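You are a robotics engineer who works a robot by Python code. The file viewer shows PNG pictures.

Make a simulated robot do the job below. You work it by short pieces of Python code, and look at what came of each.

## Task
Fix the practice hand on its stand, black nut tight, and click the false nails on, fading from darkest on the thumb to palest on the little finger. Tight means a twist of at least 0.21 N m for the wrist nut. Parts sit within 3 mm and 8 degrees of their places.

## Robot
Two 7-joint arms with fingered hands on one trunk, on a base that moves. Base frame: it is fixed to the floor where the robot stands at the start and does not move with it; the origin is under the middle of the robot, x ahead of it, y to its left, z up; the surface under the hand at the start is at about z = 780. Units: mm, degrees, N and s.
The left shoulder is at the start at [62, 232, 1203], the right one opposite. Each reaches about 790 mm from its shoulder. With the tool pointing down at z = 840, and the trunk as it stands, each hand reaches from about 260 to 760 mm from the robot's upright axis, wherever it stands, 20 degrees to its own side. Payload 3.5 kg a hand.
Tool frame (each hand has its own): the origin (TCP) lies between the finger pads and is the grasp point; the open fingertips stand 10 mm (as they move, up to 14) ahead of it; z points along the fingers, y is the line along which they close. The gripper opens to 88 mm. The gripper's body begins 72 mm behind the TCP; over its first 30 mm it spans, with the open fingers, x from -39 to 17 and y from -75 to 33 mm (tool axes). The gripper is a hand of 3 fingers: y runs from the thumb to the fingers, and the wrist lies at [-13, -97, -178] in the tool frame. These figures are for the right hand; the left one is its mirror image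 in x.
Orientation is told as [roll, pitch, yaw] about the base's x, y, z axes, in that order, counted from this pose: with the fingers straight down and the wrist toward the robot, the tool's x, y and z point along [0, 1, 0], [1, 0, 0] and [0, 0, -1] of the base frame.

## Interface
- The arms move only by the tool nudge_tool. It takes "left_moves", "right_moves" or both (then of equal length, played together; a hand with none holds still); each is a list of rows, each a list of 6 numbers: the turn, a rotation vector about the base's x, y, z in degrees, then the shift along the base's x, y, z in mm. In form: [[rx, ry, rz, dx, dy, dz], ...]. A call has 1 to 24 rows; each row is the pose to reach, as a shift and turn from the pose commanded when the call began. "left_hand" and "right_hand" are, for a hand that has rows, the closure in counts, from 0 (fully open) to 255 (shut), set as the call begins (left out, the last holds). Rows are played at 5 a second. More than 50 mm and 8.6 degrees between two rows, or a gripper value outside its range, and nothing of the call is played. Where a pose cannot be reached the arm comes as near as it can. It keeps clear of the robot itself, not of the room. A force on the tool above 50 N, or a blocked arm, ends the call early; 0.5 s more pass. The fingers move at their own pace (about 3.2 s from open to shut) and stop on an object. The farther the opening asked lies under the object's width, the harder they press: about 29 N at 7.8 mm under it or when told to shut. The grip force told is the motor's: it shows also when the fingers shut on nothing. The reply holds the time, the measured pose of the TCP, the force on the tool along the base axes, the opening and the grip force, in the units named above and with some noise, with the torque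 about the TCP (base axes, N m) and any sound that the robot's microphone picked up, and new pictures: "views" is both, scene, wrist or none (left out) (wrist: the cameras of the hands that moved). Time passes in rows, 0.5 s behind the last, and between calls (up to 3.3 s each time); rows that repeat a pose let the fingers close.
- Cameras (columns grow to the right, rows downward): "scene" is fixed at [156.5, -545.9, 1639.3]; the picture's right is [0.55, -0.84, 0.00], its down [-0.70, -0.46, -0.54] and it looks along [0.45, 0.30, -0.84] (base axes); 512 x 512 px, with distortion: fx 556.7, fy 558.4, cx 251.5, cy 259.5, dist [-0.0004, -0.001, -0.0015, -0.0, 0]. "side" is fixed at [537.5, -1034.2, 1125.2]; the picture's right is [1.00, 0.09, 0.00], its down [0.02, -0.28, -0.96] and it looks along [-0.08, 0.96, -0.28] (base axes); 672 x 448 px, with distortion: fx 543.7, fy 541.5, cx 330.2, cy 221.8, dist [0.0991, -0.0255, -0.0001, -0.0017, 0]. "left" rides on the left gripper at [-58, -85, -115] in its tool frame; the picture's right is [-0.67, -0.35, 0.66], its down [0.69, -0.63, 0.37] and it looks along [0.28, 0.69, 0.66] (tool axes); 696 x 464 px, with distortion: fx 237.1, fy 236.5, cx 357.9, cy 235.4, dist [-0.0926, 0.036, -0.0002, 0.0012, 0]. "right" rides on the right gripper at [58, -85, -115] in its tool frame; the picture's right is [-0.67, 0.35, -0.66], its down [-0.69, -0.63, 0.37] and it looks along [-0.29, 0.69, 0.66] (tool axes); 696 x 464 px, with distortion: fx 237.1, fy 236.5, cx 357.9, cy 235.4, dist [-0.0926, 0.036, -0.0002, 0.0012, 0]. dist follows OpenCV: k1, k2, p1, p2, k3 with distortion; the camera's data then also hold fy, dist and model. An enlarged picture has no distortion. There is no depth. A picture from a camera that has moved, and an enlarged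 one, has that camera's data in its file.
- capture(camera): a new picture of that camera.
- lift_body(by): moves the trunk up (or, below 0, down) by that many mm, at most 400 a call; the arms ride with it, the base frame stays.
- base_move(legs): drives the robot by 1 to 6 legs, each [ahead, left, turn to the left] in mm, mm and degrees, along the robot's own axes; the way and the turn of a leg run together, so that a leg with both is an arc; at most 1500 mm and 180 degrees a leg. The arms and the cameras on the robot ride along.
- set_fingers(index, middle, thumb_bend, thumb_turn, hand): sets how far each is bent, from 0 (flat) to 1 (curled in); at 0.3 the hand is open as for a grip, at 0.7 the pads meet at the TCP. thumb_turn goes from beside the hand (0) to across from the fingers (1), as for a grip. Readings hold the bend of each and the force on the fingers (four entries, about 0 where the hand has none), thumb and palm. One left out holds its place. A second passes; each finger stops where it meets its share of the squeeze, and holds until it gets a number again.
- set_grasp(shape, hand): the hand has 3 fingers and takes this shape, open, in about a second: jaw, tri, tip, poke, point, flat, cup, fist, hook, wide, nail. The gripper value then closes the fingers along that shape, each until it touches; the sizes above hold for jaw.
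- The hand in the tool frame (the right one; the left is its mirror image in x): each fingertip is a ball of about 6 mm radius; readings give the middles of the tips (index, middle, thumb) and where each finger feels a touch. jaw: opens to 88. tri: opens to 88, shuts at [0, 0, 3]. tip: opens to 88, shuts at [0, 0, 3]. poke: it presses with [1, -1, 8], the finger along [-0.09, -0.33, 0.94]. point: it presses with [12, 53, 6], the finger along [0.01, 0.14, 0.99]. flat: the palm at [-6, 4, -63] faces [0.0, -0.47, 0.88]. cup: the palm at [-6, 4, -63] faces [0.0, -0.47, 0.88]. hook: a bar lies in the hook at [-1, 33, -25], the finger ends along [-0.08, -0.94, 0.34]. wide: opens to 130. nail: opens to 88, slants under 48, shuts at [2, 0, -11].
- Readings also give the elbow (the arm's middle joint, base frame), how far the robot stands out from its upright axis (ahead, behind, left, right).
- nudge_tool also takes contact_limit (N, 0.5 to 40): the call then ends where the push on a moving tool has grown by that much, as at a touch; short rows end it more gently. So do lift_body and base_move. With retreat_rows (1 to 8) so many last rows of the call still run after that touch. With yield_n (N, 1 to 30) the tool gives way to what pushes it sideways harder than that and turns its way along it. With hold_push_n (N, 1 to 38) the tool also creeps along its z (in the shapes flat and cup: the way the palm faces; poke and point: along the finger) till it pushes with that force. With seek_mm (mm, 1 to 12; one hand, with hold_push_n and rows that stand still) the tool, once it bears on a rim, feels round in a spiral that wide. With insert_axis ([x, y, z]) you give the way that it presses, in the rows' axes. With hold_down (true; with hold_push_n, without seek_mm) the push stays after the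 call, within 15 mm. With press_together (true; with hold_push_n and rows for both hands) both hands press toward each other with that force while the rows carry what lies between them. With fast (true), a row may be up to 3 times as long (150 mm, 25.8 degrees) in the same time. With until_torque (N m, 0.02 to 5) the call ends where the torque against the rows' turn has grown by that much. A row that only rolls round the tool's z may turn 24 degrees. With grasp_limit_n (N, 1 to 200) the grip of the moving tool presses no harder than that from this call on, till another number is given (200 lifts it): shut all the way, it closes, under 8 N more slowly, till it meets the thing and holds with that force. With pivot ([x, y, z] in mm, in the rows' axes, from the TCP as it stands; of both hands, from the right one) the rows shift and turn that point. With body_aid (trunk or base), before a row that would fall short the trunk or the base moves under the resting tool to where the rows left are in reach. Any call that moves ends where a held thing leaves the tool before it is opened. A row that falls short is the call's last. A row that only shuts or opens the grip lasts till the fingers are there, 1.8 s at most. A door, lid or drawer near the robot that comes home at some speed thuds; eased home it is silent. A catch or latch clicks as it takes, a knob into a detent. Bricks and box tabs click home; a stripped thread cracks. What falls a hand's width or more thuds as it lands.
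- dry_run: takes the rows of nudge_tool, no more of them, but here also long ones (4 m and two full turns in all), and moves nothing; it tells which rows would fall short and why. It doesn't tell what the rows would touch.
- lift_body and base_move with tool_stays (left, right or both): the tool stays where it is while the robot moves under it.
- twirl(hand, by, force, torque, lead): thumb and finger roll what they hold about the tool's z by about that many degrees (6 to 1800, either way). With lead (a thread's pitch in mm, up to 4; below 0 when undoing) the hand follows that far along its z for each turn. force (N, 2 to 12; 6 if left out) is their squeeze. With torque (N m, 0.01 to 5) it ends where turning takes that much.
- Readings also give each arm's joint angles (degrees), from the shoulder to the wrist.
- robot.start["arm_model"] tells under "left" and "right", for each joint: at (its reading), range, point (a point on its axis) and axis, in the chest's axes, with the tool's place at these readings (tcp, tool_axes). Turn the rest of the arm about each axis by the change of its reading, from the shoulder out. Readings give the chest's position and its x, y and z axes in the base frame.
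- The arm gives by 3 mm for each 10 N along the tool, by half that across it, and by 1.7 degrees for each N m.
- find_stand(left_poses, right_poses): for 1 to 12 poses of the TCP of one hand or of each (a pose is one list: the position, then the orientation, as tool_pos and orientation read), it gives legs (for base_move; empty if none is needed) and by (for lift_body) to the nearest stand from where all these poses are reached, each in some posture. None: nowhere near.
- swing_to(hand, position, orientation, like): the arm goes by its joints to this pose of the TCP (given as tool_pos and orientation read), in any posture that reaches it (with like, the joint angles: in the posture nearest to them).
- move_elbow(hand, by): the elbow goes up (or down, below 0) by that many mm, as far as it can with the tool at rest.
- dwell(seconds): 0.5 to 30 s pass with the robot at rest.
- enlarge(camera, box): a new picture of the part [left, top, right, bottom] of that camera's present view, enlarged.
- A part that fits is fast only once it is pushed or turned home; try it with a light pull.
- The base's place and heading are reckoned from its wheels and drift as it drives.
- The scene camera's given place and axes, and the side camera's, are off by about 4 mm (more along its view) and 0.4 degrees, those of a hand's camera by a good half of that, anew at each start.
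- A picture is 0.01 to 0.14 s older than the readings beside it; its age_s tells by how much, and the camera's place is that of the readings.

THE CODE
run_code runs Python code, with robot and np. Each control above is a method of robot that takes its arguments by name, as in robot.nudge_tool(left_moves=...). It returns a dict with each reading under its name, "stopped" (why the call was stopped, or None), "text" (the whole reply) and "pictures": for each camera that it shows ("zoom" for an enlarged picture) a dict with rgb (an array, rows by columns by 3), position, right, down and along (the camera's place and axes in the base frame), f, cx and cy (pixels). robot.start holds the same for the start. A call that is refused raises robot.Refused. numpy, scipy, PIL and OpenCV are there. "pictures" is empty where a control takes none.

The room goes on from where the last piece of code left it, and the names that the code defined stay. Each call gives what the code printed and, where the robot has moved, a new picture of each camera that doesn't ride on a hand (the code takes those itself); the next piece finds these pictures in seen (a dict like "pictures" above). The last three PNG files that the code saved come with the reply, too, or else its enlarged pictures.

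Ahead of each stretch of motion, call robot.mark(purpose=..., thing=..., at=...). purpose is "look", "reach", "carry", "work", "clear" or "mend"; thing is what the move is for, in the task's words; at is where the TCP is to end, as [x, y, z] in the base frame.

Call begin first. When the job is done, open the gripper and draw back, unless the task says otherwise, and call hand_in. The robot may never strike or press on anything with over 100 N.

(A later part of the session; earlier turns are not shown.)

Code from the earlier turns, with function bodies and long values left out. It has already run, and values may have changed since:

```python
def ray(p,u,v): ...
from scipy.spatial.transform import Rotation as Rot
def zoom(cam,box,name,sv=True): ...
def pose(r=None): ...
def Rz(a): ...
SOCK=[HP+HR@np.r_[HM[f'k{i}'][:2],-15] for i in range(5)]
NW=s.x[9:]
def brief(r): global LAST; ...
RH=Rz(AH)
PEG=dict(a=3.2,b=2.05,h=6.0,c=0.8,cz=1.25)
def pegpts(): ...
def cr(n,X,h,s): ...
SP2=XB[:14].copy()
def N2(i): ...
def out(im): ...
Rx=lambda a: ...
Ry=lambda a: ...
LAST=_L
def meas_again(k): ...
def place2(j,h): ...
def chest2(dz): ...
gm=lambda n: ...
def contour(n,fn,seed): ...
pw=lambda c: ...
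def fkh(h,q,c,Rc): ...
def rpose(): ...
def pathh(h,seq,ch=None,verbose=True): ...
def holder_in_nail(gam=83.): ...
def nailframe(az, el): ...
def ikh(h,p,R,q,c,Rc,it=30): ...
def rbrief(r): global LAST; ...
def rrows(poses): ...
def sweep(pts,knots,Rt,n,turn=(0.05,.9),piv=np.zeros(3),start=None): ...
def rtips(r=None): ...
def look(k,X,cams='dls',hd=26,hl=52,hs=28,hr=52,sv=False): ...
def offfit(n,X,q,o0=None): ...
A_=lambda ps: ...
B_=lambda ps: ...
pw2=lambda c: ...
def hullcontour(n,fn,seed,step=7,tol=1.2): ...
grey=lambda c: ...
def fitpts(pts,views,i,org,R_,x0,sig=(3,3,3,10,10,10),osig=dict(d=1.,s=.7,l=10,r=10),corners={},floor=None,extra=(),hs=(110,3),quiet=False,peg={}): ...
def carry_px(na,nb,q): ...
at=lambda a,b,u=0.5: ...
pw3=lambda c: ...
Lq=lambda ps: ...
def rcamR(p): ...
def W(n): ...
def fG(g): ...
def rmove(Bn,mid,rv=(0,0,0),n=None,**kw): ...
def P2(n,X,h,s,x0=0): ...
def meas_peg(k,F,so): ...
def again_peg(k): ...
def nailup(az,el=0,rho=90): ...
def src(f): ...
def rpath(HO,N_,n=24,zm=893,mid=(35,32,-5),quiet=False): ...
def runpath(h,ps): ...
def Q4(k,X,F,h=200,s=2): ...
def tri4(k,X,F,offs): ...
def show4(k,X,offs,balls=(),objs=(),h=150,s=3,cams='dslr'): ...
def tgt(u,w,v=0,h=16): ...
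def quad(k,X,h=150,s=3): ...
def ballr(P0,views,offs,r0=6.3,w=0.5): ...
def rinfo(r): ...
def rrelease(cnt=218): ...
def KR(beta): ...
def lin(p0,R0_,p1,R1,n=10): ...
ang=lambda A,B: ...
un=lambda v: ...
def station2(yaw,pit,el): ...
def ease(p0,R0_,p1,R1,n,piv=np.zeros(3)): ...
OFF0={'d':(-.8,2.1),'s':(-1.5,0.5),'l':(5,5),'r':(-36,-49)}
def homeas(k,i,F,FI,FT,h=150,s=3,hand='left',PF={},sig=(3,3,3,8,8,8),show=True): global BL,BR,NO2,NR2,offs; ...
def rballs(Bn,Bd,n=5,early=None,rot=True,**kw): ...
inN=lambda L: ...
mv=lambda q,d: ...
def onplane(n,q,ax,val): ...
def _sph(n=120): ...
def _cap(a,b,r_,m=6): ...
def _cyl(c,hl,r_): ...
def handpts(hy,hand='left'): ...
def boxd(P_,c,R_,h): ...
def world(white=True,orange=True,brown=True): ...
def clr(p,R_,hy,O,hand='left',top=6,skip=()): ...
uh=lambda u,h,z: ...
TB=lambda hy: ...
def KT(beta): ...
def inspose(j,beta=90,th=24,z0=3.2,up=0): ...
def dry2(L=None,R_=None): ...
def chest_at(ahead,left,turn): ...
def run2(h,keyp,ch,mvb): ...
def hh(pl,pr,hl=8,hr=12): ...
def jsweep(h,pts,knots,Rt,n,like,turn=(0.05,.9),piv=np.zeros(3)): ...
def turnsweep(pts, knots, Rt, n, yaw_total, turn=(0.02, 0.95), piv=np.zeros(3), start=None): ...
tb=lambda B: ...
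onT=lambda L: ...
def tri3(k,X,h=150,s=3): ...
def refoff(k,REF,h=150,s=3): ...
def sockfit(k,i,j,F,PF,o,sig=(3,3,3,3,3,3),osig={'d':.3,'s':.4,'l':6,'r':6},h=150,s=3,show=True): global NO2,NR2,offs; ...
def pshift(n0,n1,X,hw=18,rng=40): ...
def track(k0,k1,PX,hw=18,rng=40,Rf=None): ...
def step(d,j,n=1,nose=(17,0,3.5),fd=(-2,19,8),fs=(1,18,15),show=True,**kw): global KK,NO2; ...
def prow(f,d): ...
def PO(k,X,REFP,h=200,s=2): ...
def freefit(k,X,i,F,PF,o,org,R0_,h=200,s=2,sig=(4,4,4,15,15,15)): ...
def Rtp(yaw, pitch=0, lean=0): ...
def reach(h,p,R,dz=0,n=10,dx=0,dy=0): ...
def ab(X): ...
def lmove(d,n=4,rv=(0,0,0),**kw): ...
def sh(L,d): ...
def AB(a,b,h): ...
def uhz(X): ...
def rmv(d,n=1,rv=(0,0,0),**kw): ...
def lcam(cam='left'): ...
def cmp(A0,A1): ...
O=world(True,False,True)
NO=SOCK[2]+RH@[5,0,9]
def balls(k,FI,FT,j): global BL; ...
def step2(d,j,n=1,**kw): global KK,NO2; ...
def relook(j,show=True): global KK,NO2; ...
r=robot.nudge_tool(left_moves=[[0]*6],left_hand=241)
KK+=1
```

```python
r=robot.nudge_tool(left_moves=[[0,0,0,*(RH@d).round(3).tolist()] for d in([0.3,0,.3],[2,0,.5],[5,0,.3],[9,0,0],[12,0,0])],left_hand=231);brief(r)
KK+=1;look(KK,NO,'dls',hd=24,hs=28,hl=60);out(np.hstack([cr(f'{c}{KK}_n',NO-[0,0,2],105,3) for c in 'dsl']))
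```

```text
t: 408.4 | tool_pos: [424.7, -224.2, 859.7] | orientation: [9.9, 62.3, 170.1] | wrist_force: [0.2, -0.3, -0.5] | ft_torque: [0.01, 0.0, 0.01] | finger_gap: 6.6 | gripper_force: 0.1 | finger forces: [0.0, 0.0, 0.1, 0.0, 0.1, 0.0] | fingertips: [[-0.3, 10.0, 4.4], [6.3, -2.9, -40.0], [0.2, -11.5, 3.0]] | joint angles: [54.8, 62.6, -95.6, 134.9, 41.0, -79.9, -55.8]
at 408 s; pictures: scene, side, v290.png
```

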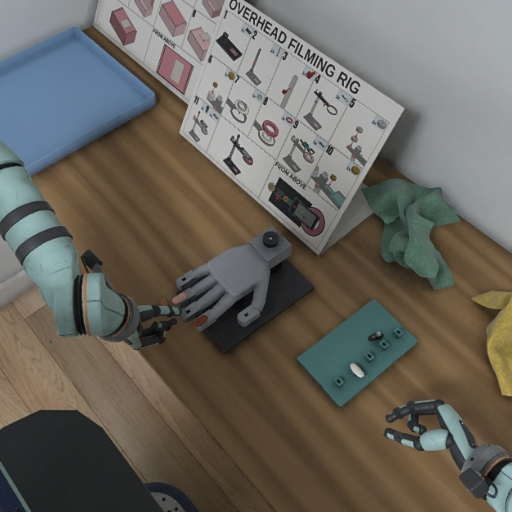

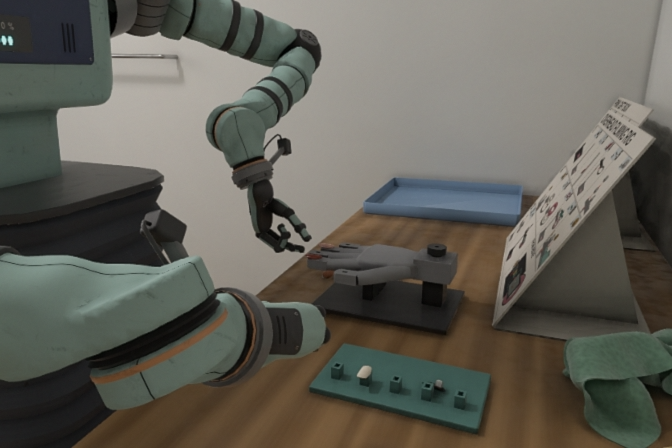

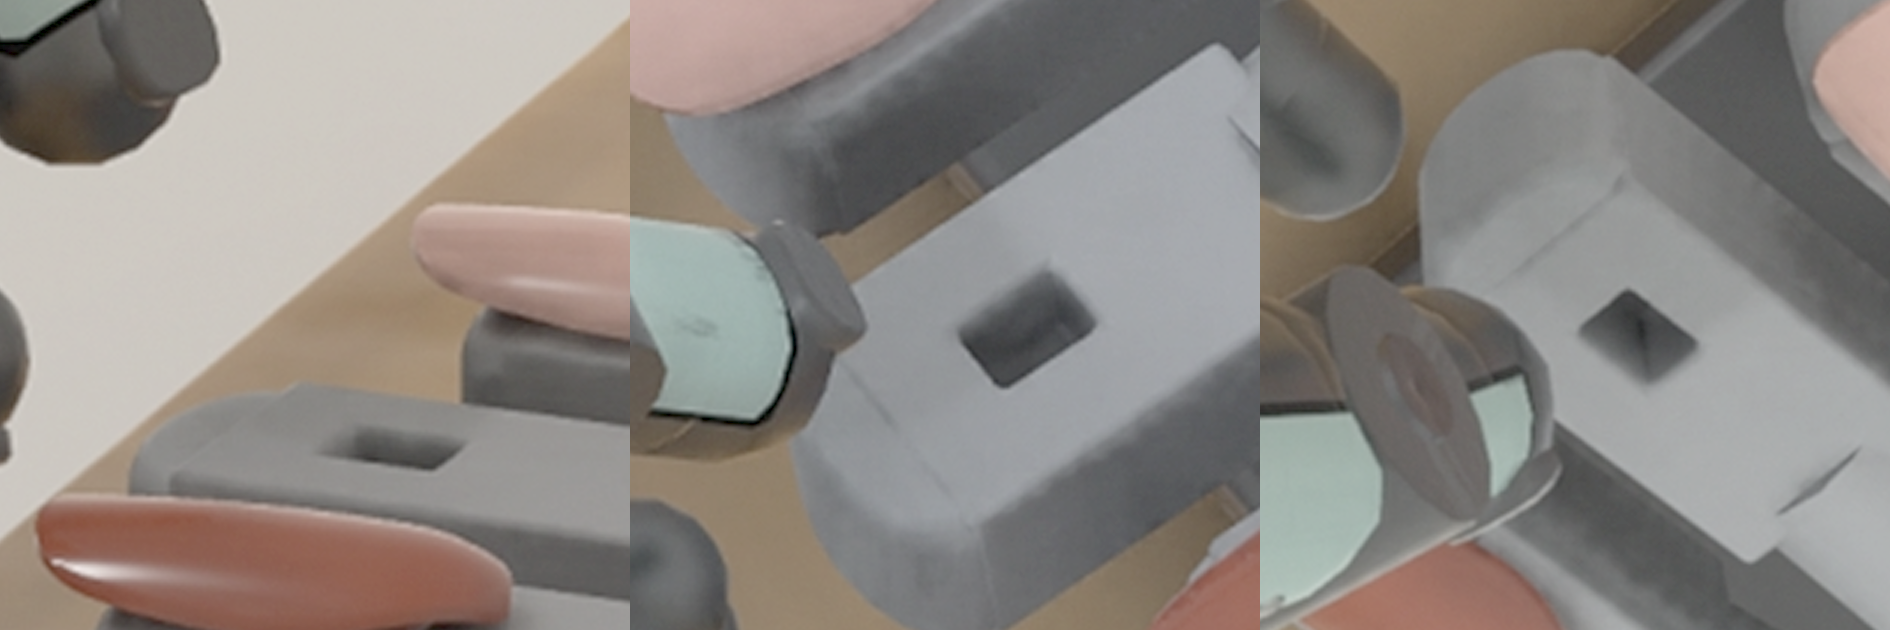

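```python
print(LAST['text'])
zoom('side',[268,234,388,314],'d161_n');zoom('scene',[120,220,260,360],'s161_n')
from PIL import Image
Image.fromarray(robot.capture(camera='left')['pictures']['left']['rgb']).resize((1392,928)).save('l161.png')
```

```text
t: 408.4
left_tool_pos: [424.7, -224.2, 859.7]
left_orientation: [9.9, 62.3, 170.1]
left_wrist_force: [0.2, -0.3, -0.5]
left_ft_torque: [0.01, 0.0, 0.01]
left_finger_gap: 6.6
left_gripper_force: 0.1
left_shape: tip
left_bend: [0.65, 0.93, 0.67, 1.0]
left_finger forces: [0.0, 0.0, 0.1, 0.0, 0.1, 0.0]
left_fingertips: [[-0.3, 10.0, 4.4], [6.3, -2.9, -40.0], [0.2, -11.5, 3.0]]
left_joint angles: [54.8, 62.6, -95.6, 134.9, 41.0, -79.9, -55.8]
left_elbow: [378.9, 67.9, 1148.3]
right_tool_pos: [450.9, -581.5, 885.6]
right_orientation: [56.0, 4.8, 19.1]
right_wrist_force: [-0.1, -0.6, 0.5]
right_ft_torque: [0.01, 0.0, 0.0]
right_finger_gap: 7.1
right_gripper_force: 0.0
right_shape: tip
right_bend: [0.67, 0.93, 0.68, 1.0]
right_finger forces: [0.0, 0.0, 0.0, 0.1, 0.1, 0.0]
right_fingertips: [[1.0, 7.5, 3.0], [-7.0, -2.5, -40.1], [0.1, -11.0, 1.9]]
right_joint angles: [34.6, 41.1, -34.7, 72.6, 131.8, -72.8, 9.7]
right_elbow: [131.8, -764.9, 1041.2]
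left joints allow a turn about the tool's z of: [110.0, -200.0]
trunk travel left (down, up): [-303.0, 152.0]
robot x, y, heading: [36.9, -320.5, -15.2]
stands out: [538.0, 257.0, 535.0, 482.0]
chest position: [28.9, -318.3, 1226.9]
chest axes: [[0.9632, -0.2608, -0.0652], [0.2614, 0.9652, 0.0], [0.0629, -0.0171, 0.9979]]
at 408 s; pictures: d161_n.png, s161_n.png, l161.png
```

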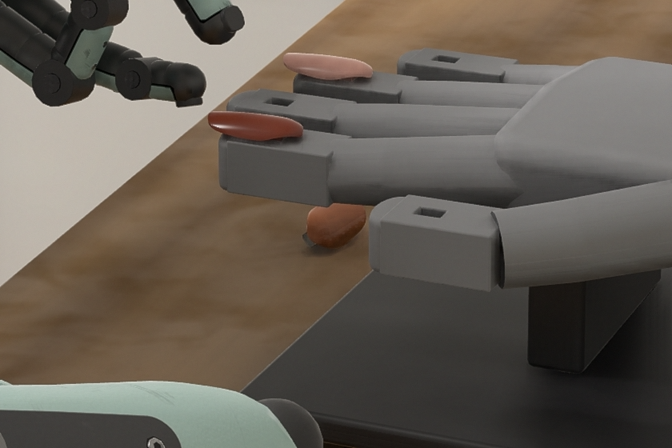

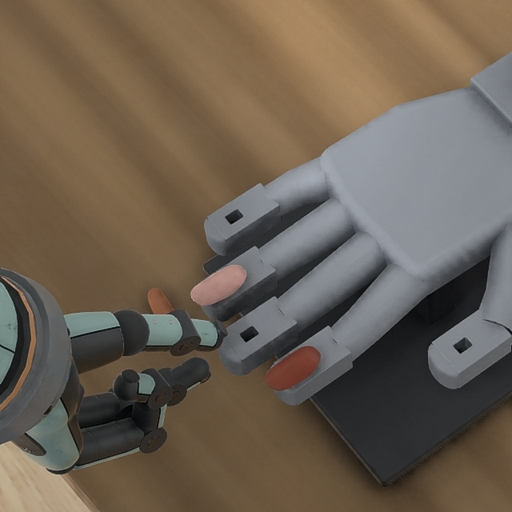

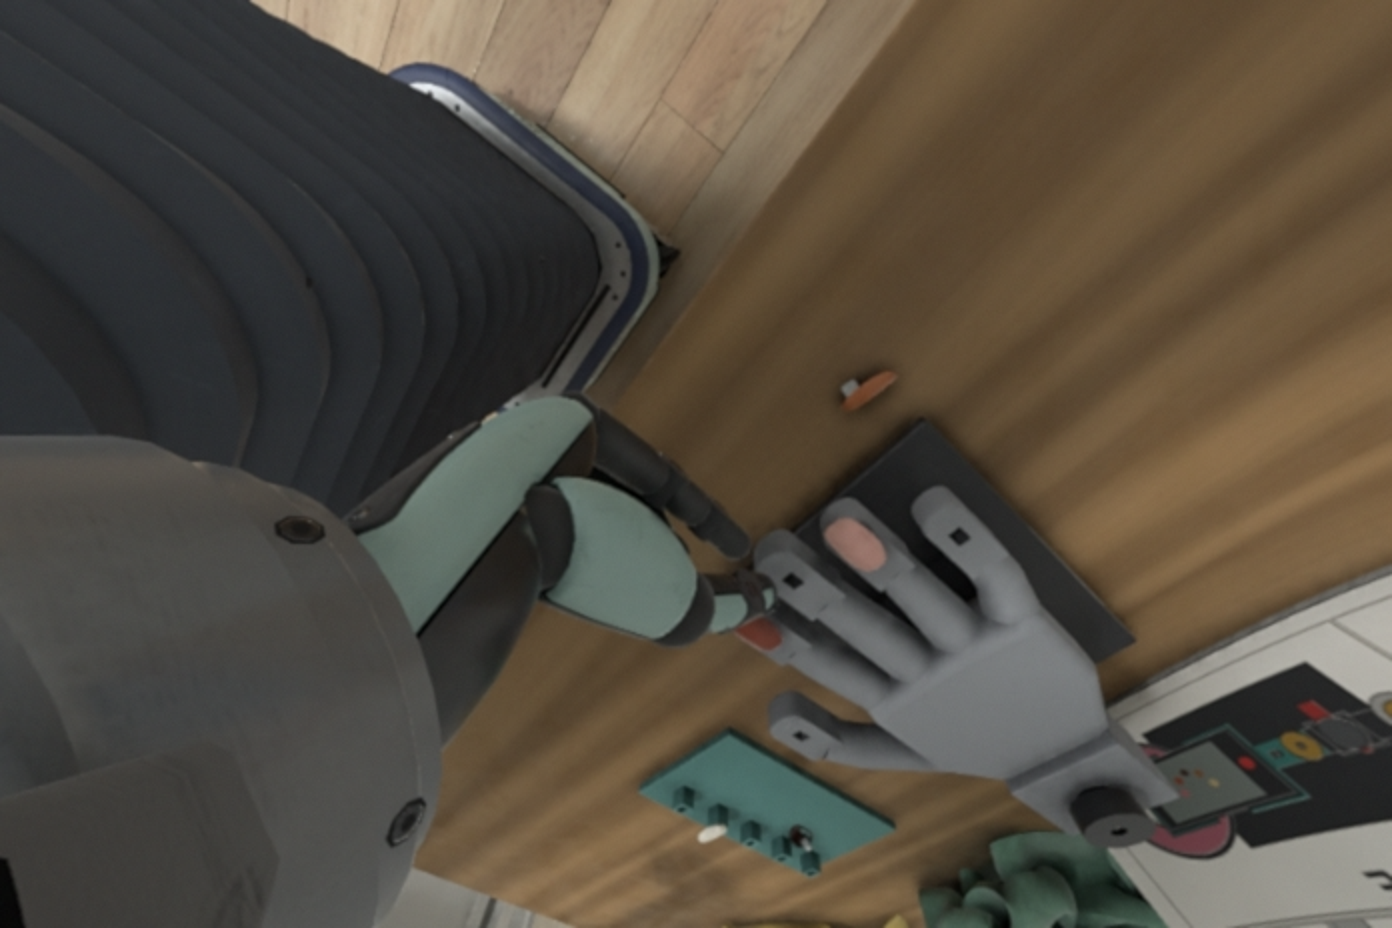

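```python
o_,d_=ray(W('d161_n'),333,226);X0=o_+d_*(784-o_[2])/d_[2];print(X0)
NO=X0.copy();look(162,NO,'dls',hd=22,hs=26,hl=36);tri3(162,NO)
```

```text
[ 459.55 -171.25  784.  ]
at 408 s; pictures: v291.png
```

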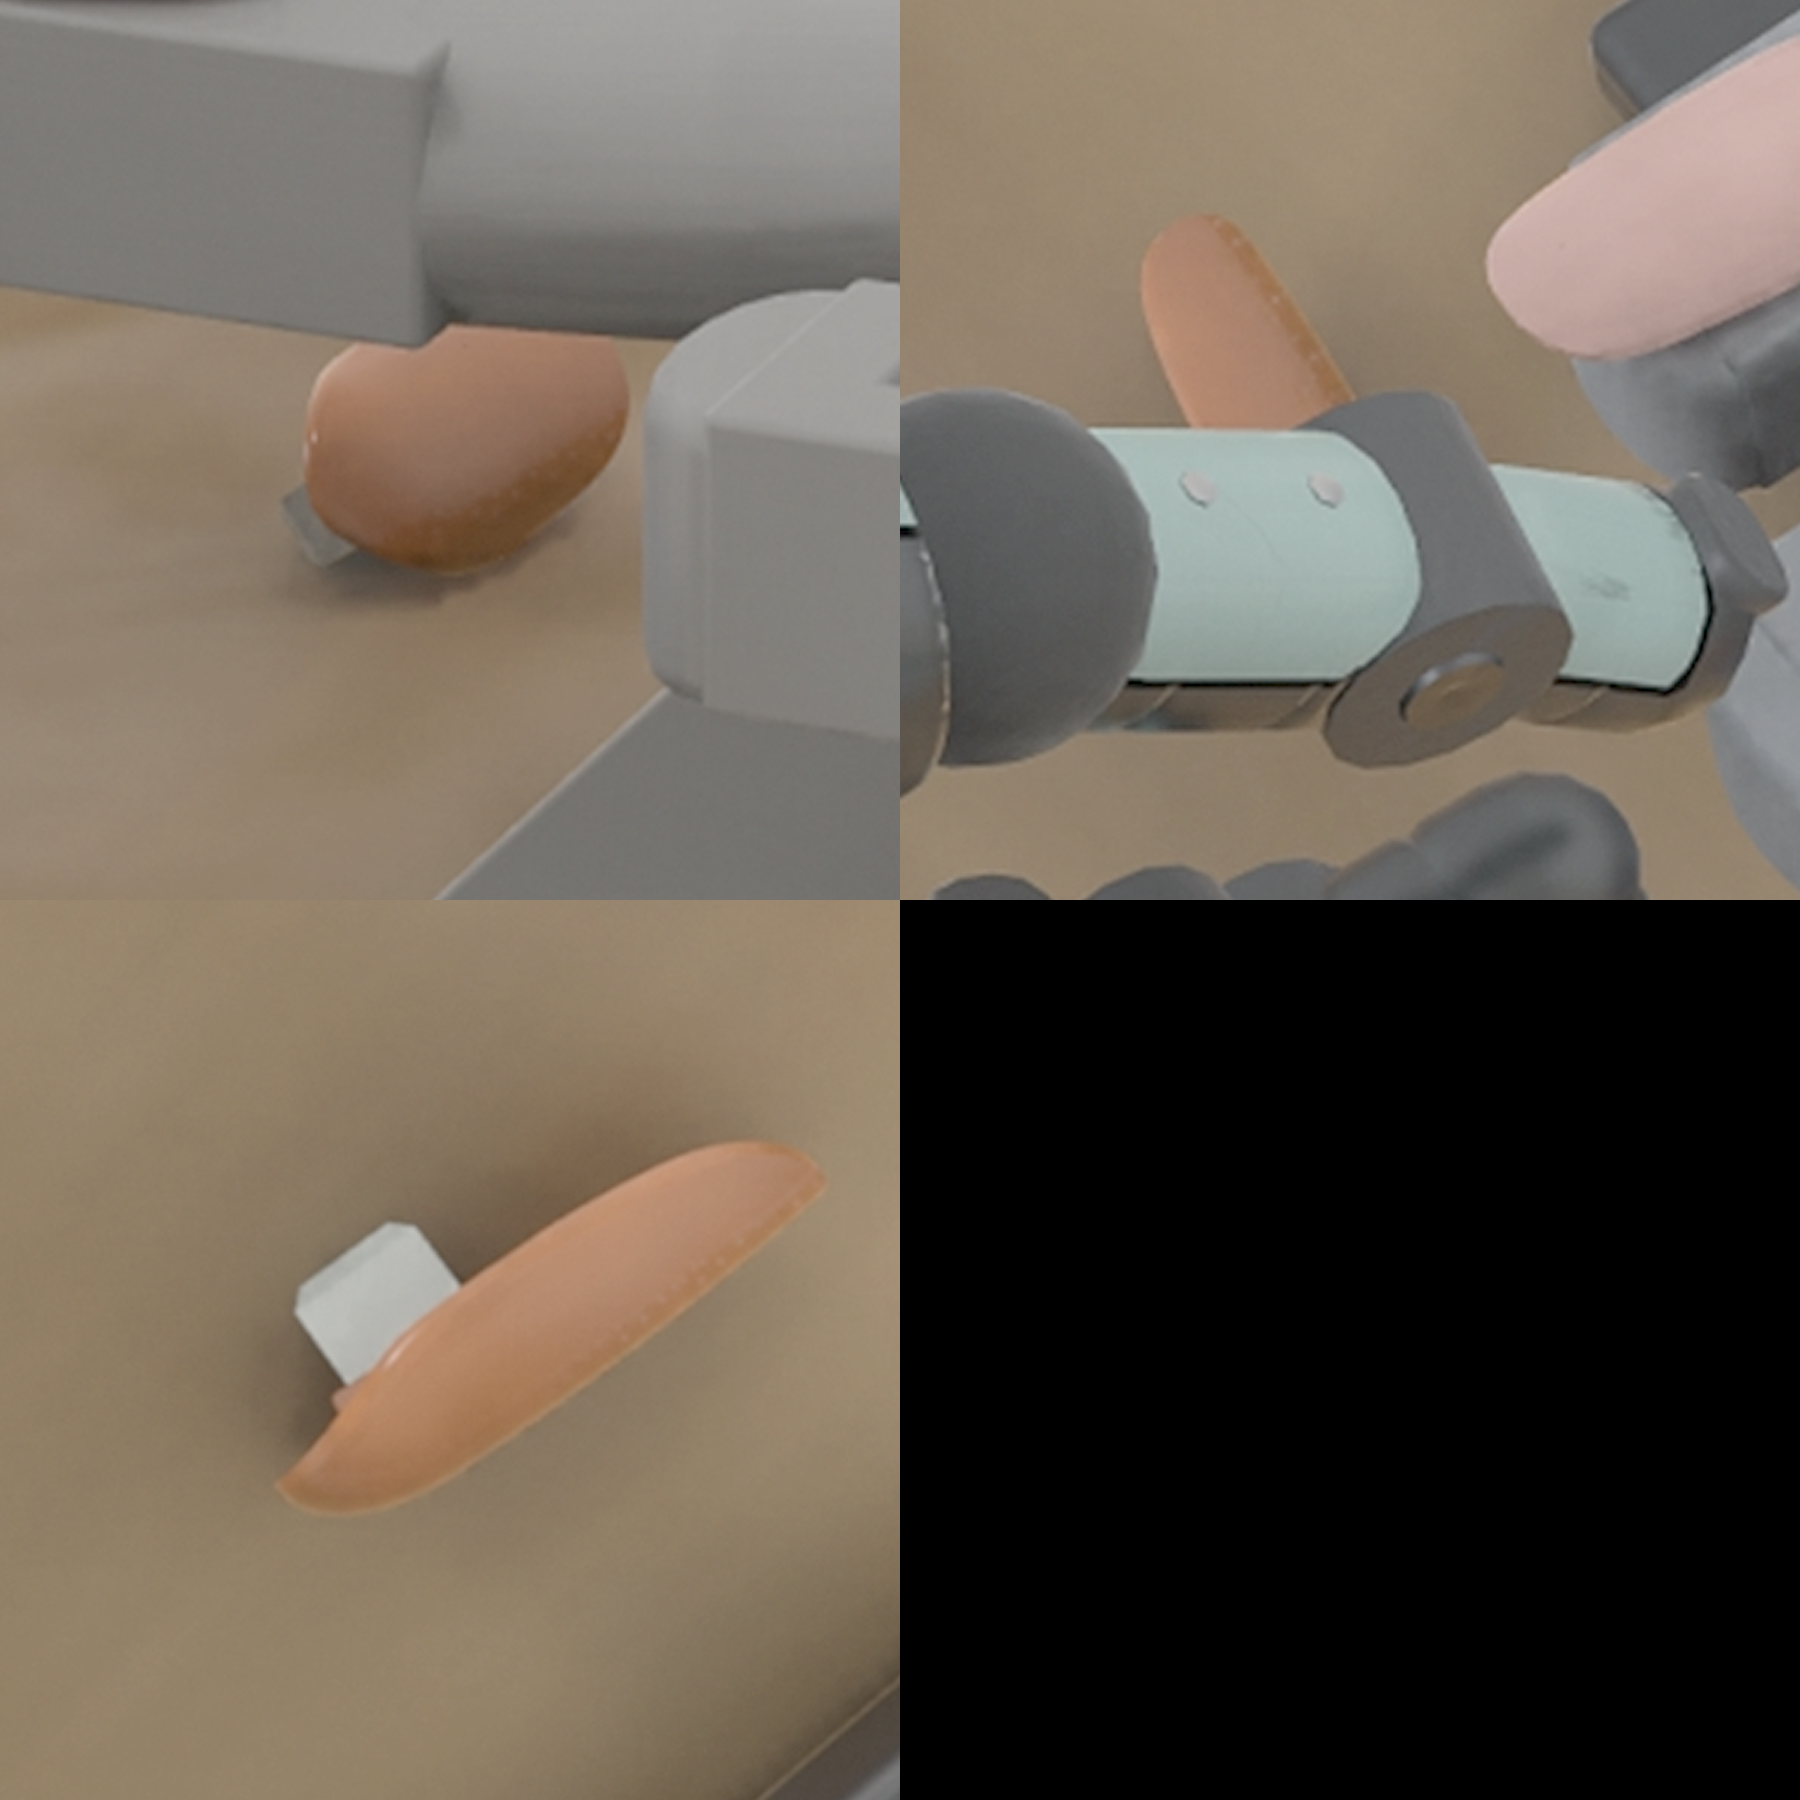

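```python
NO2=X0+[-3,-3,0];NR2=Rz(65)@Ry(8)@Rx(45);OFF0.update({'d':(-.6,1.2),'s':(0,1.5),'l':(0,15)})
F={'d':[(305,460),(312,400),(335,355),(315,508),(350,543),(400,567),(450,574),(510,552),(570,505),(615,450),(630,400),(618,350)],
's':[(1141,285),(1152,243),(1180,218),(1212,214),(1245,238),(1290,300),(1345,385),(1155,345),(1185,415)],
'l':[(275,1485),(300,1508),(350,1515),(420,1492),(520,1428),(650,1335),(770,1240),(827,1183),(805,1155),(755,1141),(680,1160),(580,1212),(480,1275)]}
PF={'d':[(282,498),(288,530),(315,563),(335,562)],'l':[(295,1310),(301,1287),(390,1222),(415,1226),(455,1280),(340,1372)]}
homeas(162,0,F,None,None,PF=PF,sig=(6,6,6,15,15,15));print(NO2,Rot.from_matrix(NR2).as_euler('xyz',degrees=True))
print('low shell',(NO2+N2(0)@NR2.T)[:,2].min(),N2(0)[np.argmin((N2(0)@NR2.T)[:,2])],'low peg',(NO2+pegpts()@NR2.T)[:,2].min(),PEG)
print((NO2-SOCK[3])@RH)
```

```text
nail [ 4.31  0.72 -2.35  4.27 -8.94  3.93] peg tip [ 5.21  1.23 -8.26] cost 24.3 {'d162_n': [-0.9, 2.3], 's162_n': [-0.3, 1.4], 'l162_n': [7.1, 26.8]}
nail in left tool [-66.52  58.22  44.34] [111.75  -5.25 -12.3 ]
nail in right tool [140.98 148.05 372.24] [ 73.06 -56.41 148.88]
[ 456.32 -169.61  782.26] [49.36 -1.09 61.44]
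low shell 777.3219227969931 [ 4.72 -7.15  0.62] low peg 777.356555158459 {'a': 3.2, 'b': 2.05, 'h': 6.0, 'c': 0.8, 'cz': 1.25}
[ 21.07 -32.62 -62.04]
at 408 s; pictures: v292.png
```

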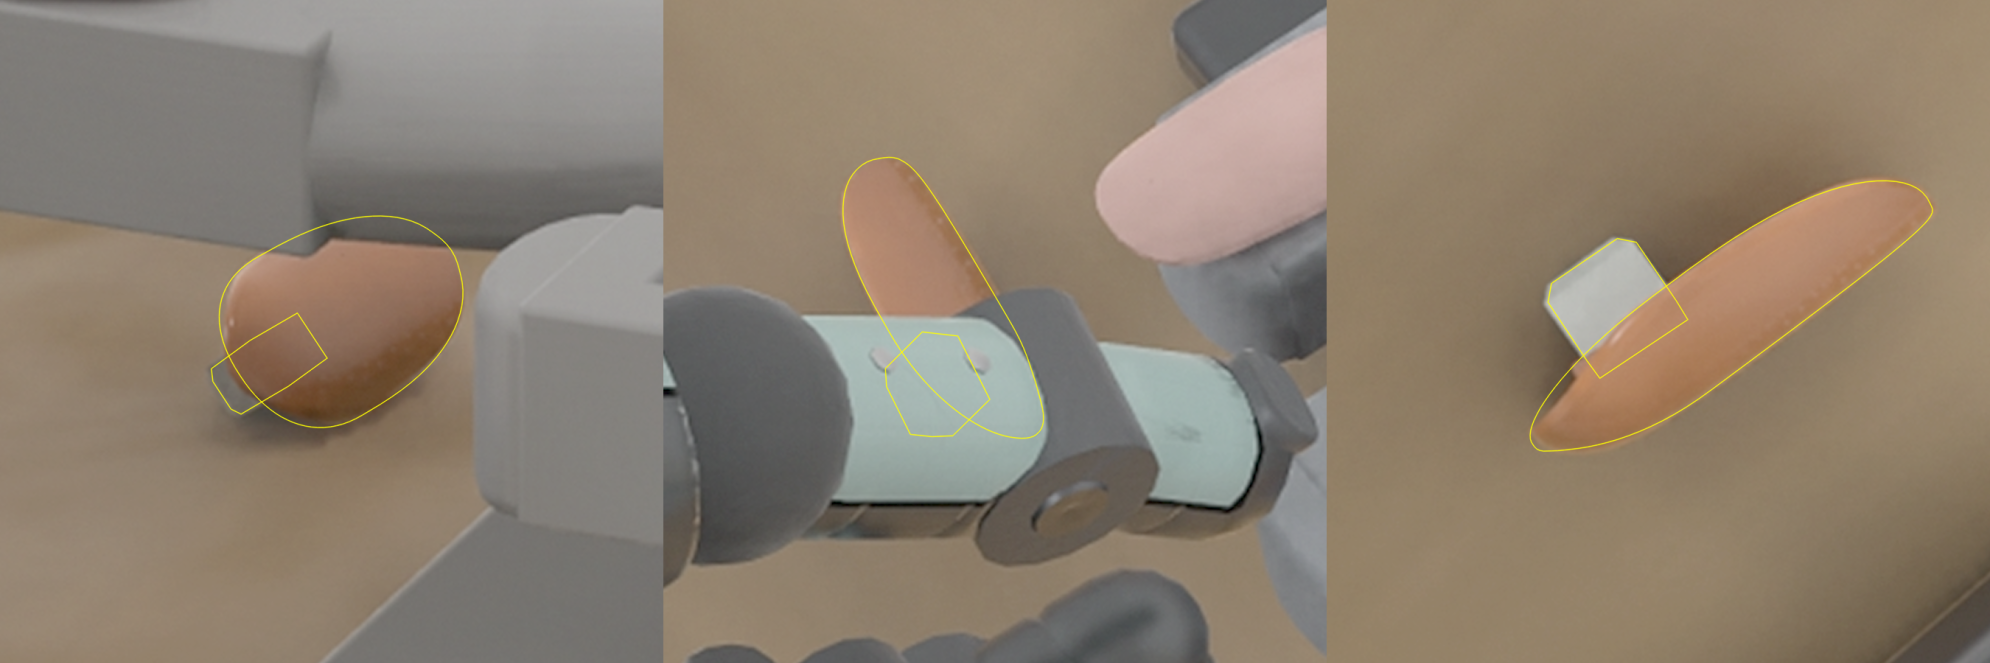

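```python
import inspect
a=robot.capture(camera='scene')['pictures']['scene']['rgb'];b=robot.capture(camera='side')['pictures']['side']['rgb']
from PIL import Image
Image.fromarray(a).resize((1024,1024),Image.LANCZOS).save('ov_a.png');Image.fromarray(b).resize((1344,896),Image.LANCZOS).save('ov_b.png')
```

```text
at 408 s; pictures: ov_a.png, ov_b.png
```

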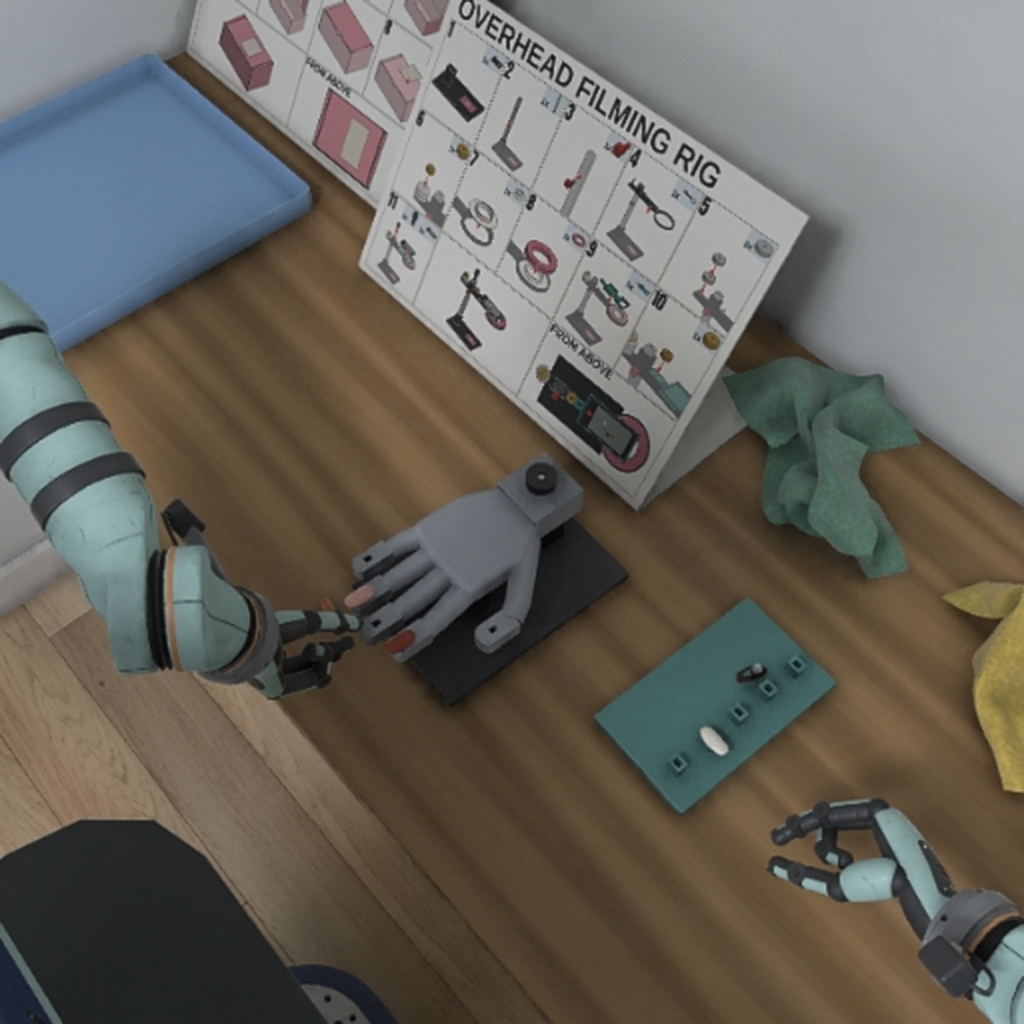

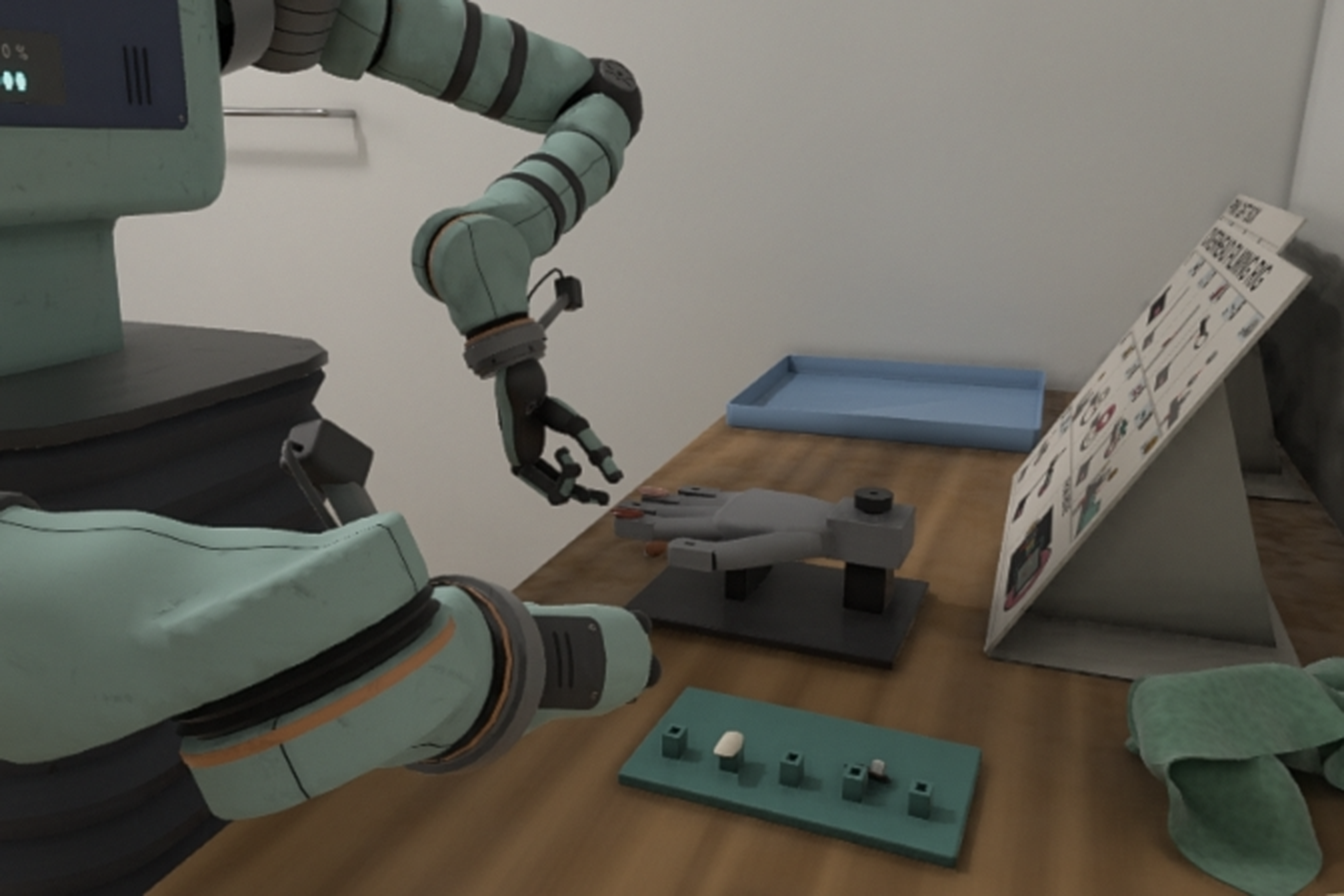

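```python
print(NO,NO2,Rot.from_matrix(NR2).as_euler('xyz',degrees=True))
look(163,NO,'dls',hd=26,hs=28,hl=52);tri3(163,NO)
print(SP2,NW,PEG)
n2=N2(0);print(n2.min(0),n2.max(0),len(n2))
print({k:(np.round(v[0],1).tolist(),np.round(v[-1],1).tolist()) for k,v in O.items()})
```

```text
[ 459.55 -171.25  784.  ] [ 456.32 -169.61  782.26] [49.36 -1.09 61.44]
[-8.8  18.45  2.1   2.19  2.84  1.26  4.16  0.72  5.01  1.99  0.73  1.11 -0.06  0.13] [14.33 12.3  15.74 13.5  13.65] {'a': 3.2, 'b': 2.05, 'h': 6.0, 'c': 0.8, 'cz': 1.25}
[-8.8  -7.17  0.53] [18.45  7.17  5.24] 572
{'post0': ([498.8, -484.0, 791.9], [6.4, 5.0, 6.7]), 'post1': ([531.3, -494.4, 791.9], [6.4, 5.0, 6.7]), 'post2': ([563.7, -504.9, 791.9], [6.4, 5.0, 6.7]), 'post3': ([596.1, -515.3, 791.9], [6.4, 5.0, 6.7]), 'post4': ([628.5, -525.7, 791.9], [6.4, 5.0, 6.7]), 'tray': ([570.4, -483.9, 781.6], [52.0, 82.0, 3.6]), 'table': ([738.5, -325.9, 758.0], [400, 1000, 20]), 'white': ([529.8, -499.0, 801.1], [13.6, 6.2, 2.3]), 'brown': ([605.8, -497.3, 789.7], [13.6, 7.5, 5.0]), 'f0': ([521.0, -319.4, 836.3], [34.8, 8.5, 8.0]), 'cap0': ([486.1, -307.9, 836.3], [2.5, 5.5, 7.7]), 'f1': ([475.3, -266.5, 836.3], [34.8, 8.5, 8.0]), 'cap1': ([440.4, -255.0, 836.3], [2.5, 5.5, 7.7]), 'f2': ([474.1, -238.1, 836.3], [34.8, 8.5, 8.0]), 'cap2': ([439.2, -226.6, 836.3], [2.5, 5.5, 7.7]), 'f3': ([490.1, -215.1, 836.3], [34.8, 8.5, 8.0]), 'cap3': ([455.2, -203.6, 836.3], [2.5, 5.5, 7.7]), 'f4': ([518.3, -196.4, 836.3], [34.8, 8.5, 8.0]), 'cap4': ([483.4, -184.9, 836.3], [2.5, 5.5, 7.7]), 'phand': ([560.0, -258.0, 835.0], [55, 48, 22]), 'nut': ([627.0, -274.0, 828.0], [26, 26, 55]), 'base': ([556.0, -280.0, 782.0], [98, 62, 5])}
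at 408 s; pictures: v293.png
```

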